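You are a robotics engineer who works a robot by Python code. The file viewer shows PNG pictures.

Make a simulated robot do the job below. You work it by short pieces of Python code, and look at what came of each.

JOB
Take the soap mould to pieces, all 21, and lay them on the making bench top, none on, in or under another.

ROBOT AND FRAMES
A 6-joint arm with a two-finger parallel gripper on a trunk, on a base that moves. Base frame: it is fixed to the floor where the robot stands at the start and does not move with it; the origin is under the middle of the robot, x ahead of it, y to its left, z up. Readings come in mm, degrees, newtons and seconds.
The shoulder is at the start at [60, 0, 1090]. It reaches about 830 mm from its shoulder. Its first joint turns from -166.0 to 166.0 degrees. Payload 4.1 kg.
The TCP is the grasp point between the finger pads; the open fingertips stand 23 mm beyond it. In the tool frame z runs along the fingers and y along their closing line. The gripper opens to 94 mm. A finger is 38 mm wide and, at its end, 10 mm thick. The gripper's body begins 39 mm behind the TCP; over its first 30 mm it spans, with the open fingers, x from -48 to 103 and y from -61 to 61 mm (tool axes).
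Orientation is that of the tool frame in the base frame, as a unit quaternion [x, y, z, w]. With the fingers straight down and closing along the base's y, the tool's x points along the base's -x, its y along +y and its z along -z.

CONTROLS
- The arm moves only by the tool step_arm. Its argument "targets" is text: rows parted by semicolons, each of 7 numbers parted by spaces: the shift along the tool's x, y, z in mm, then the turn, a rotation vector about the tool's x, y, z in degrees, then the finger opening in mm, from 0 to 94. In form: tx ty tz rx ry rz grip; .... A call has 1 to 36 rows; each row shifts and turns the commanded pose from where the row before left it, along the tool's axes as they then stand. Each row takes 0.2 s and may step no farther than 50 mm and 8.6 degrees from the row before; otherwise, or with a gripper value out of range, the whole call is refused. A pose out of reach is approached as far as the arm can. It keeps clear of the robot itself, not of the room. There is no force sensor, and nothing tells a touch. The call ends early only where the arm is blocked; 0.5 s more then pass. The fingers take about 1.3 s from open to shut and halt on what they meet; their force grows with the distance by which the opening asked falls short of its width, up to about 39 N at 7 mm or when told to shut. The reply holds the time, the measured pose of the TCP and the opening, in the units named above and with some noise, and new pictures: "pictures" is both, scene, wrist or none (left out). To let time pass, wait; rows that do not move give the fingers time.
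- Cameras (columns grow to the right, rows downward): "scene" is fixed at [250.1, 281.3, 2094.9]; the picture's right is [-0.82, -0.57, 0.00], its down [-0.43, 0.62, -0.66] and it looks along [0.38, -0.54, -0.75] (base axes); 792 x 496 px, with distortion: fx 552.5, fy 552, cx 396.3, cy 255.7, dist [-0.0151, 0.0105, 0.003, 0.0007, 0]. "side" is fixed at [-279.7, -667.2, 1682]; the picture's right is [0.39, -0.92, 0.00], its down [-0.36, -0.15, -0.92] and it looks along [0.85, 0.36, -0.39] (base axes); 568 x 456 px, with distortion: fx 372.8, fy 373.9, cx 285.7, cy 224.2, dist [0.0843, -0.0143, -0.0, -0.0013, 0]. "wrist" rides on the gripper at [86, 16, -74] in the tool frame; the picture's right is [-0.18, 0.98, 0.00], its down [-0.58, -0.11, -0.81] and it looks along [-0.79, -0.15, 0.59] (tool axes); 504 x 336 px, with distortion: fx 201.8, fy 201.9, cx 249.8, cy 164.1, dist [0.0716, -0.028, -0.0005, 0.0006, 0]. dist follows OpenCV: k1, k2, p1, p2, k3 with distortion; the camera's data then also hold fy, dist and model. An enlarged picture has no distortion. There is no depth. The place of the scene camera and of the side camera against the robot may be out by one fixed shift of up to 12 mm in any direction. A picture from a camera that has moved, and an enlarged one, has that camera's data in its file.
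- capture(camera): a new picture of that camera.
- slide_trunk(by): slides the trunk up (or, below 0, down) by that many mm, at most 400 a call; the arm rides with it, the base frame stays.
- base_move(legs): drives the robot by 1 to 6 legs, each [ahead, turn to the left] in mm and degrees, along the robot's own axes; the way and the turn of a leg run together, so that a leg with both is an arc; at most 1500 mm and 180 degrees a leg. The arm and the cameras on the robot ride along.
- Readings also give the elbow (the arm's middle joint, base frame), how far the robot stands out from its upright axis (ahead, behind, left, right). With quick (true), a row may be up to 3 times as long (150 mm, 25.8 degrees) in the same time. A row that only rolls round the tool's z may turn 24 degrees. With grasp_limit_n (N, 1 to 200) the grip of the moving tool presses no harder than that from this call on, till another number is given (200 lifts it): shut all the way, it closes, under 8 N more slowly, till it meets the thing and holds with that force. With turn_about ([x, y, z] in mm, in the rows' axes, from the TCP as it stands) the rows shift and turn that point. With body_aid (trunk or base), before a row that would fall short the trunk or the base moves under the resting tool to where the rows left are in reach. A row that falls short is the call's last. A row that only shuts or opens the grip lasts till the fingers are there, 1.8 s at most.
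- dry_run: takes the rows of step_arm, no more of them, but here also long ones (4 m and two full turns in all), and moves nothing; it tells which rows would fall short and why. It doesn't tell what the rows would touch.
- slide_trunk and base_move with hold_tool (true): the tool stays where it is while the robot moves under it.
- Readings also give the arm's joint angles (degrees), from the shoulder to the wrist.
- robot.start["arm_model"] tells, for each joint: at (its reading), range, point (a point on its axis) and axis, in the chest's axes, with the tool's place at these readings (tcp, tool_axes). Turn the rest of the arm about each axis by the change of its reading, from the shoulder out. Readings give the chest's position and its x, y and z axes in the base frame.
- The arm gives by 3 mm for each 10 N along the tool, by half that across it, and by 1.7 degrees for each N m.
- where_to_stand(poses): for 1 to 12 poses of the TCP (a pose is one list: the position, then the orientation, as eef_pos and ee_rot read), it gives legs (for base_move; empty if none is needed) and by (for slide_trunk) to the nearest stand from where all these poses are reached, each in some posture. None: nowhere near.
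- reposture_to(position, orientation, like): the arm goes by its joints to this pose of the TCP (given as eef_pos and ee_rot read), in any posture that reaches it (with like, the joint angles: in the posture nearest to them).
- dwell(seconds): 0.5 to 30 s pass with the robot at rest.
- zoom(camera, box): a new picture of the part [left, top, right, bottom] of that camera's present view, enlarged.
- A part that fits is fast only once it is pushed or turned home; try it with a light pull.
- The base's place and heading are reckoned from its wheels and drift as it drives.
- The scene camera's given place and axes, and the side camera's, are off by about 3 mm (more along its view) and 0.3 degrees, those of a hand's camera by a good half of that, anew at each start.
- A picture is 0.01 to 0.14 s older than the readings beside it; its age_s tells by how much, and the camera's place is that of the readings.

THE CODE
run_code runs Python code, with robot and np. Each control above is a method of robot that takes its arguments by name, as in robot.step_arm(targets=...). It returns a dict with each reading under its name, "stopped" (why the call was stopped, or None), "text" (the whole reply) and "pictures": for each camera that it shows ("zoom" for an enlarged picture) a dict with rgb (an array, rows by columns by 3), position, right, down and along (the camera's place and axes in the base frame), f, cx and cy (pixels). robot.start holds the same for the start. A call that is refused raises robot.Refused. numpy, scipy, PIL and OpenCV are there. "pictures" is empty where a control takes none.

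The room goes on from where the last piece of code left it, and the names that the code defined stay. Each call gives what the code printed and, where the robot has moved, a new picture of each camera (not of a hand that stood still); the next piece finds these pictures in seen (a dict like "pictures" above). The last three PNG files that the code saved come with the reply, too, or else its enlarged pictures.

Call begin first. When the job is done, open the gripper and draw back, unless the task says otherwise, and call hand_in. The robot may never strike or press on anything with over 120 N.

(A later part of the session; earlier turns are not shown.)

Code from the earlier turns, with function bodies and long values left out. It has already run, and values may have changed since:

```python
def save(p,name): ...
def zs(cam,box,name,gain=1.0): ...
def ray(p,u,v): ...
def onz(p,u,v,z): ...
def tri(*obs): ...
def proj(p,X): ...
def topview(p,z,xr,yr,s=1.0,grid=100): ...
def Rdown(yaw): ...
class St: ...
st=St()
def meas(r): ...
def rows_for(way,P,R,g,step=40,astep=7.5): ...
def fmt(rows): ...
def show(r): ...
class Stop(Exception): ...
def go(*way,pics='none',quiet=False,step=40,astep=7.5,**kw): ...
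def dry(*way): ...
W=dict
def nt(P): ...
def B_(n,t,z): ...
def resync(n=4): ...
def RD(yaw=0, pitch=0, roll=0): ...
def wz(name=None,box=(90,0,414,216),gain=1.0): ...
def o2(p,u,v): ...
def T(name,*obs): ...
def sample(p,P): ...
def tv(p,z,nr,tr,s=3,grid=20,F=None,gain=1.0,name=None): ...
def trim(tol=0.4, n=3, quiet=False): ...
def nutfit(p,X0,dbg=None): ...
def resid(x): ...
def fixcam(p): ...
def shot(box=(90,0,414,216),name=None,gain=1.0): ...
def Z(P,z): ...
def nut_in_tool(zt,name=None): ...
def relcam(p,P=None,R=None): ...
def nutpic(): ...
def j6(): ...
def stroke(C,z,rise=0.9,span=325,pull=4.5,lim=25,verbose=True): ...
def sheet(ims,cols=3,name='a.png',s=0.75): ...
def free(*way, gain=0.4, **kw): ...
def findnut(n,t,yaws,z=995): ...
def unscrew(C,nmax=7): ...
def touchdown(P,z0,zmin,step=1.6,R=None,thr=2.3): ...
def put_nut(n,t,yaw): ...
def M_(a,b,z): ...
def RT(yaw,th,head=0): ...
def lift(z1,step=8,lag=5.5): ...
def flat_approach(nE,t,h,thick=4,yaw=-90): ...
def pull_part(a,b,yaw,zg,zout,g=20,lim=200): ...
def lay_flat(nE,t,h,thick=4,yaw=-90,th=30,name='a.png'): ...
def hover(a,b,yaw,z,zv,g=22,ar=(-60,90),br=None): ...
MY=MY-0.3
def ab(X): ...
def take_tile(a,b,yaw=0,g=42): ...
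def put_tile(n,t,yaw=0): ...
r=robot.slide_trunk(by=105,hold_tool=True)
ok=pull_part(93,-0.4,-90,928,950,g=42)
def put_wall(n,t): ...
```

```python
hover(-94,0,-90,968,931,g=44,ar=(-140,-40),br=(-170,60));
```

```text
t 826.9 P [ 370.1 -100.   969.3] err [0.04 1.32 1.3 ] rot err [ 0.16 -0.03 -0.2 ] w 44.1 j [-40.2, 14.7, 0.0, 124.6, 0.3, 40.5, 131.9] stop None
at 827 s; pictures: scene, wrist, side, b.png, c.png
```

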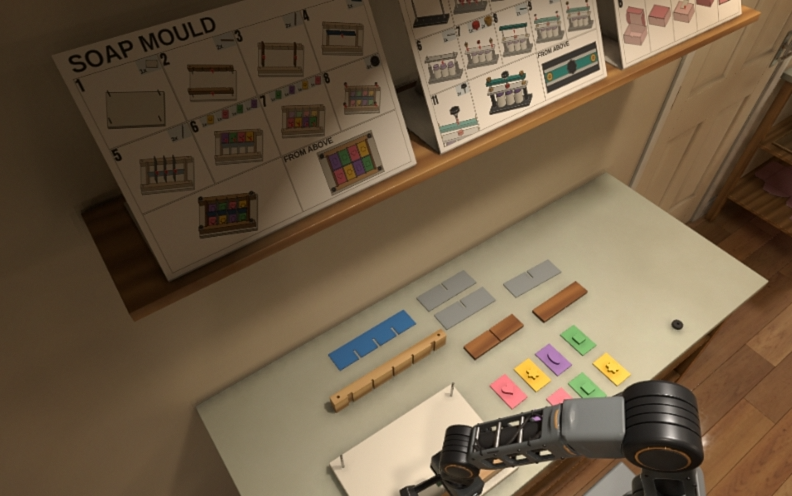

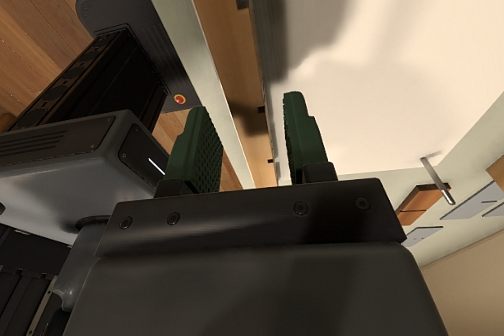

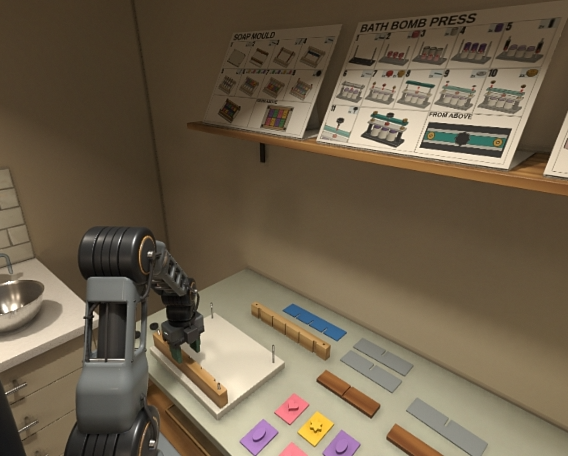

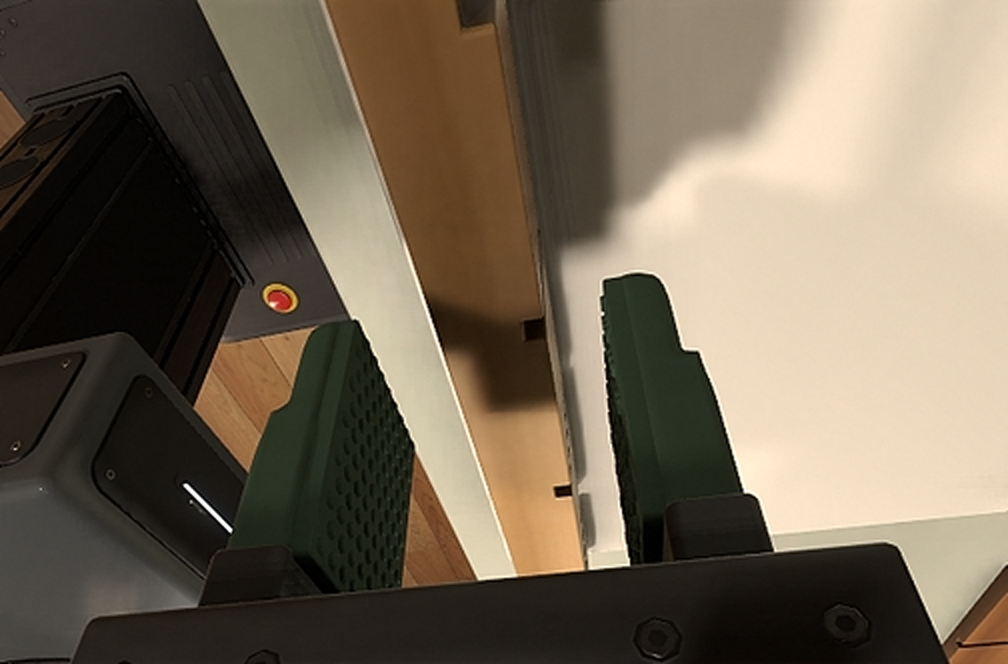

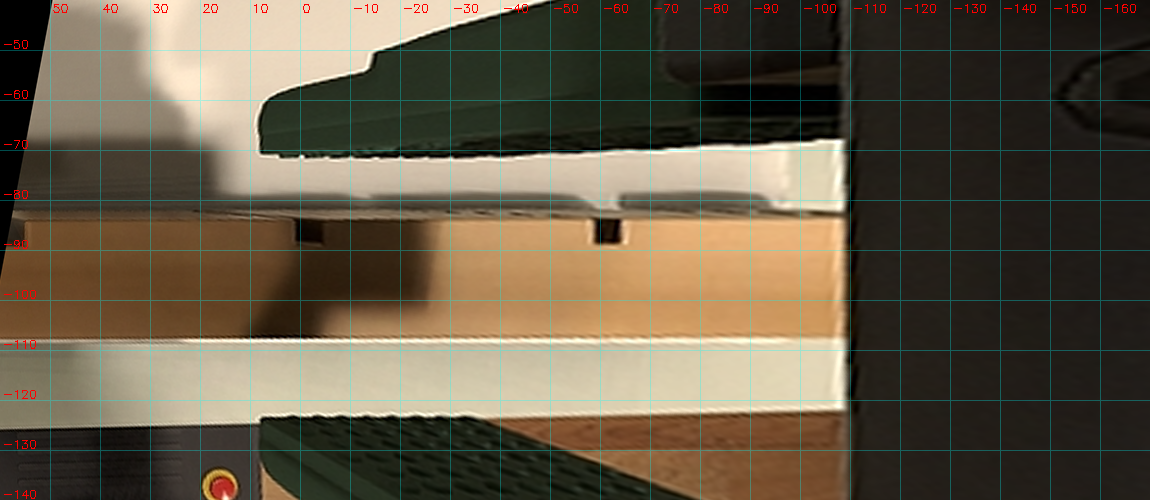

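```python
if pull_part(-95.3,-1.2,-90,928,1015,g=42):
    zs('side',[120,270,300,420],'a.png',1.2)
    put_wall(648,-30)
```

```text
t 828.6 P [ 366.9 -101.   940.8] err [-1.51  0.96 -2.2 ] rot err [ 0.16 -0.03 -0.2 ] w 42.6 j [-40.1, 17.9, 0.0, 126.2, 0.3, 35.8, 131.7] stop None
t 829.4 P [ 368.4 -101.1  928.4] err [-0.01  0.86  0.4 ] rot err [ 0.16 -0.03  0.47] w 42.6 j [-40.0, 20.1, 0.0, 126.1, 0.3, 33.7, 131.0] stop None
t 830.5 P [ 368.3 -100.9  928.5] err [-0.11  1.06  0.5 ] rot err [ 0.16 -0.03  0.21] w 24.0 j [-40.0, 20.1, 0.0, 126.1, 0.3, 33.7, 131.3] stop None
  z 932 err [ 1.19 -0.04 -0.5 ] w 24.0
  z 936 err [-0.21  1.16 -0.2 ] w 24.0
  z 950 err [0.69 2.06 0.3 ] w 24.0
  z 964 err [ 0.49  2.36 -0.9 ] w 24.0
  z 978 err [1.19 0.86 1.2 ] w 24.0
  z 992 err [ 0.99 -0.34  0.8 ] w 24.0
  z 1006 err [ 4.29 -1.14  0.7 ] w 24.0
  z 1015 err [ 1.09 -0.34 -2.1 ] w 24.0
t 839.7 P [ 602.4 -247.3 1016. ] err [ 2.44 -0.62  1.  ] rot err [-0.07  0.09  0.45] w 24.0 j [-17.7, 44.3, 0.0, 67.1, -0.1, 68.7, 108.1] stop None
t 841.5 P [ 603.1 -242.5  923.2] err [ 3.14  4.18 -1.8 ] rot err [-0.07  0.09 -0.12] w 24.0 j [-18.1, 51.5, 0.0, 70.9, -0.1, 57.6, 109.0] stop None
t 842.4 P [ 601.1 -246.1  910.8] err [ 1.14  0.58 -1.2 ] rot err [-0.07  0.09 -0.12] w 24.0 j [-17.7, 52.3, 0.0, 71.6, -0.1, 56.1, 108.6] stop None
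  down at aim 899.6, read 903.3
t 847.1 P [ 598.3 -246.1  903.3] err [-1.66  0.58  1.  ] rot err [ 0.07 -0.09  0.04] w 39.9 j [-17.6, 52.9, 0.0, 72.2, 0.2, 54.8, 108.3] stop None
t 849.3 P [ 598.8 -244.9 1000.2] err [-1.16  1.78  0.2 ] rot err [ 0.07 -0.09  0.04] w 39.9 j [-17.8, 44.5, 0.0, 69.5, 0.2, 66.0, 108.5] stop None
at 849 s; pictures: scene, wrist, side, a.png, b.png
```

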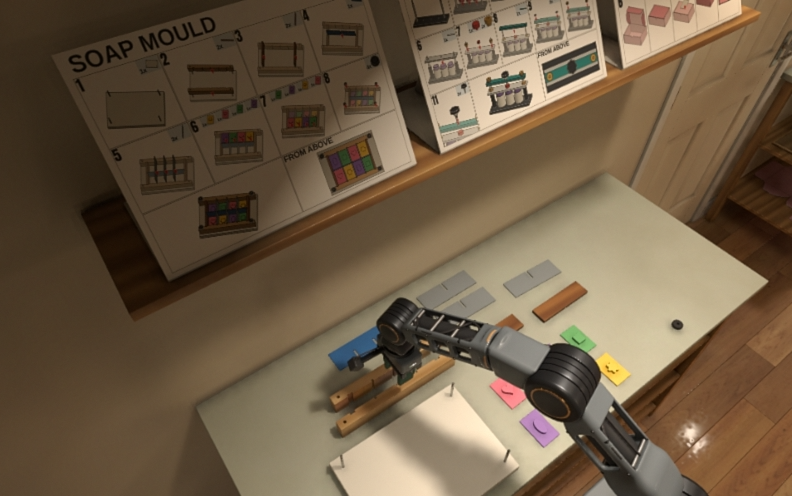

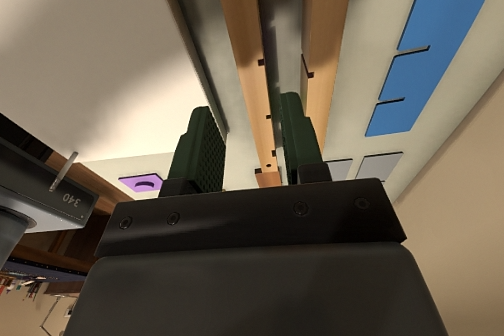

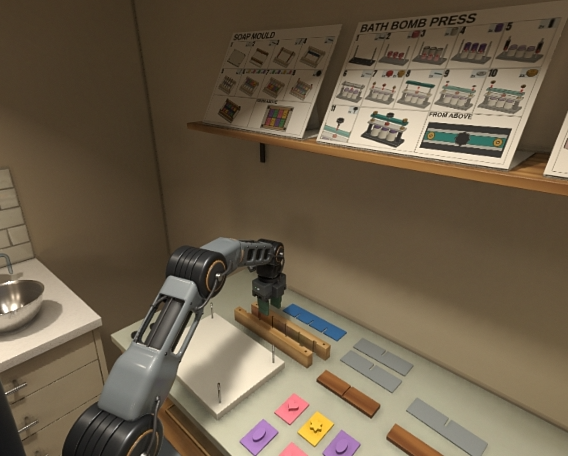

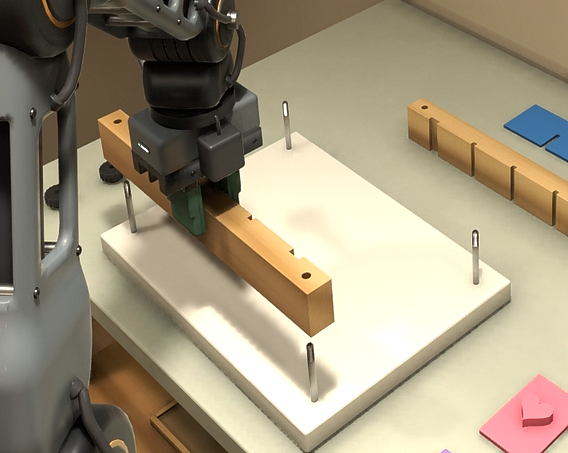

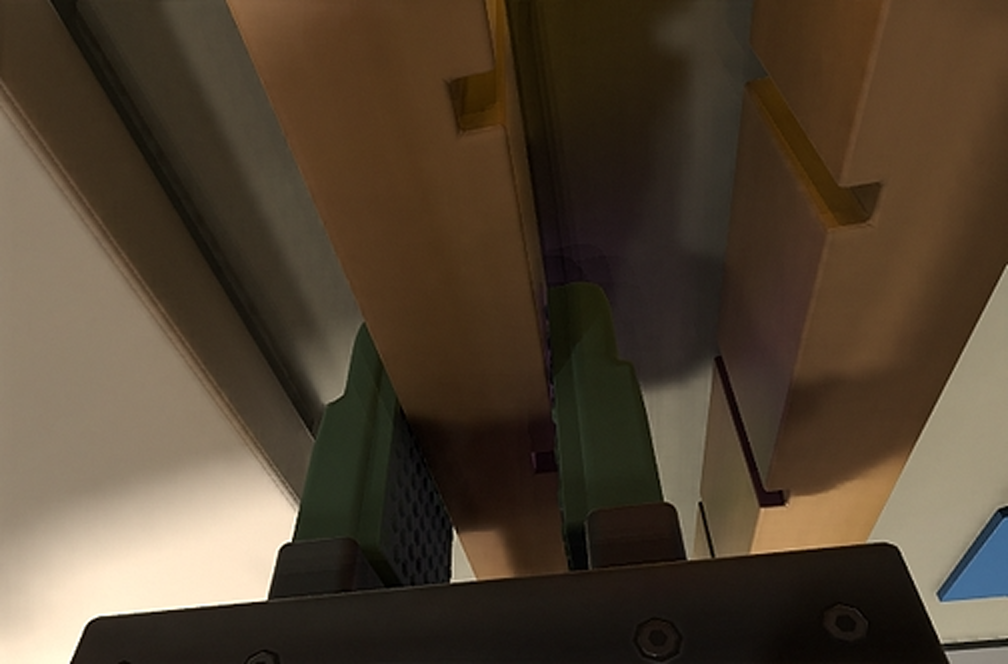

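```python
free(W(P=Z(st.P,1080)),step=20,quiet=True)
free(W(P=B_(400,200,1120),R=RD(80,15),g=94),quiet=True); p=shot(box=(0,0,504,336))
tv(p,872,(300,600),(100,420),s=2.5,grid=50,name='b.png',gain=1.2)
free(W(P=B_(420,-150,1180),R=RD(0)),W(P=B_(230,-560,1200),R=RD(-60)))
robot.dwell(seconds=2)
p=zs('scene',[300,230,720,496],'a.png',1.2)
tv(p,868,(300,930),(-820,260),s=1.1,grid=100,name='c.png',gain=1.2);
```

```text
t 861.2 P [  25.  -604.7 1199.2] err [-2.76  0.06 -0.8 ] rot err [ 0.34 -0.13  0.09] w 94.1 j [71.3, 0.9, 0.0, 98.4, 0.1, 80.9, -11.3] stop None
at 863 s; pictures: scene, wrist, side, b.png, a.png, c.png
```

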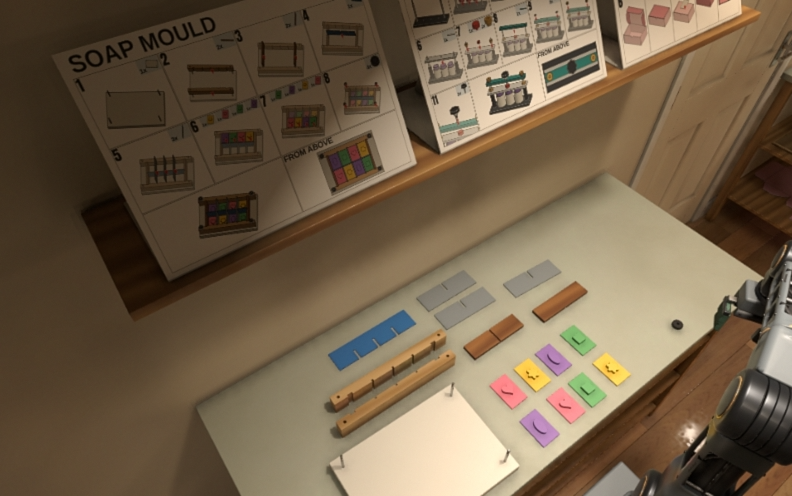

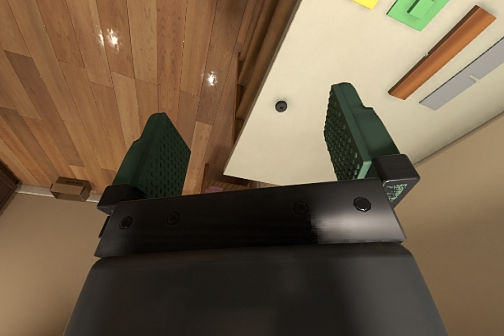

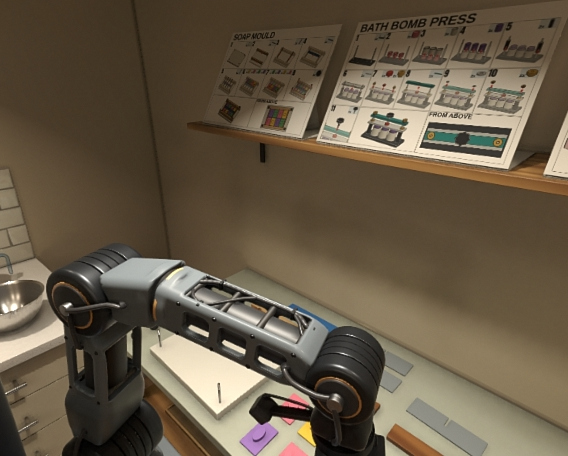

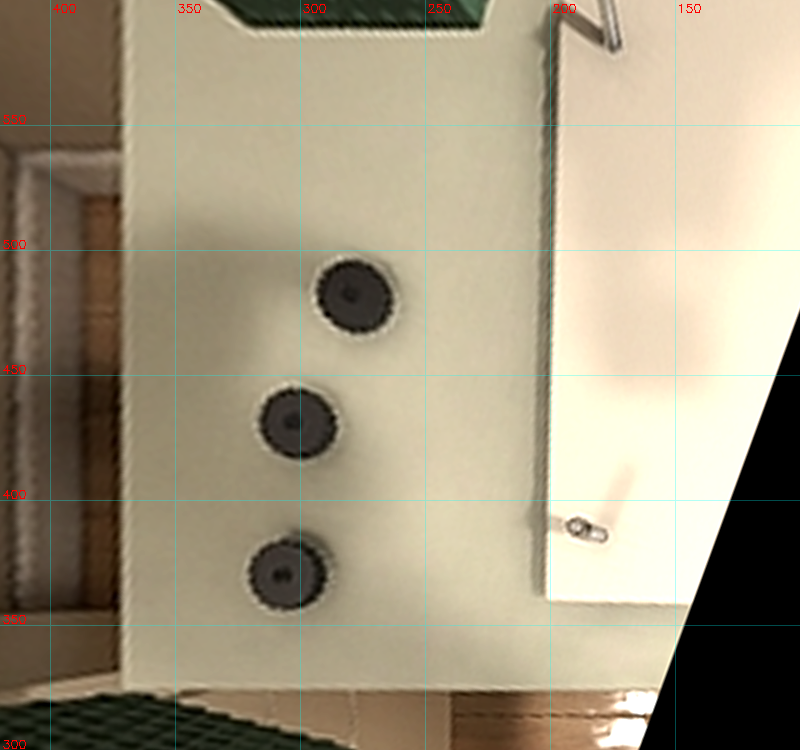

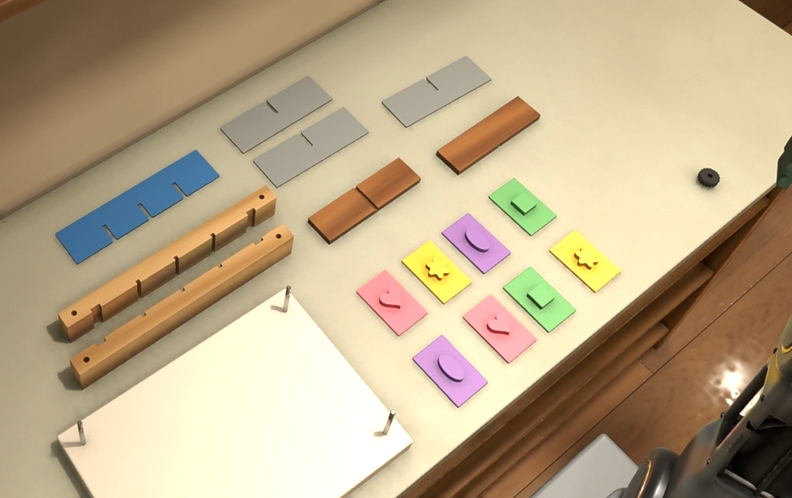

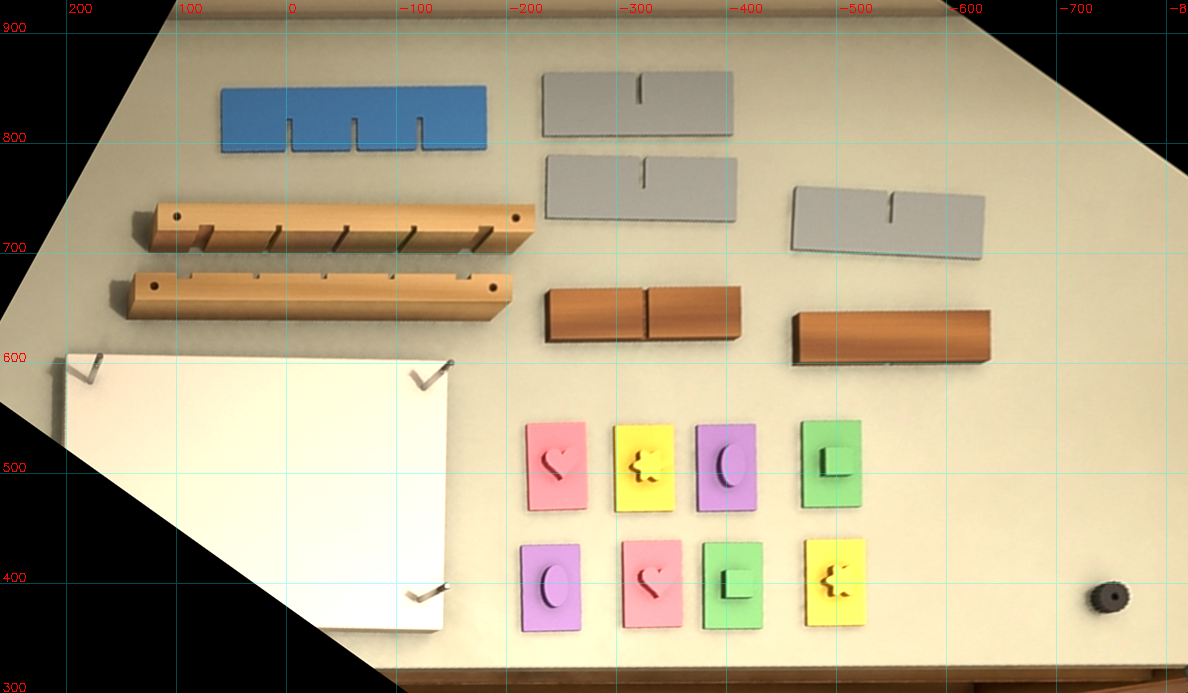

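Request:
hand_in()

```text
Handed in.
```

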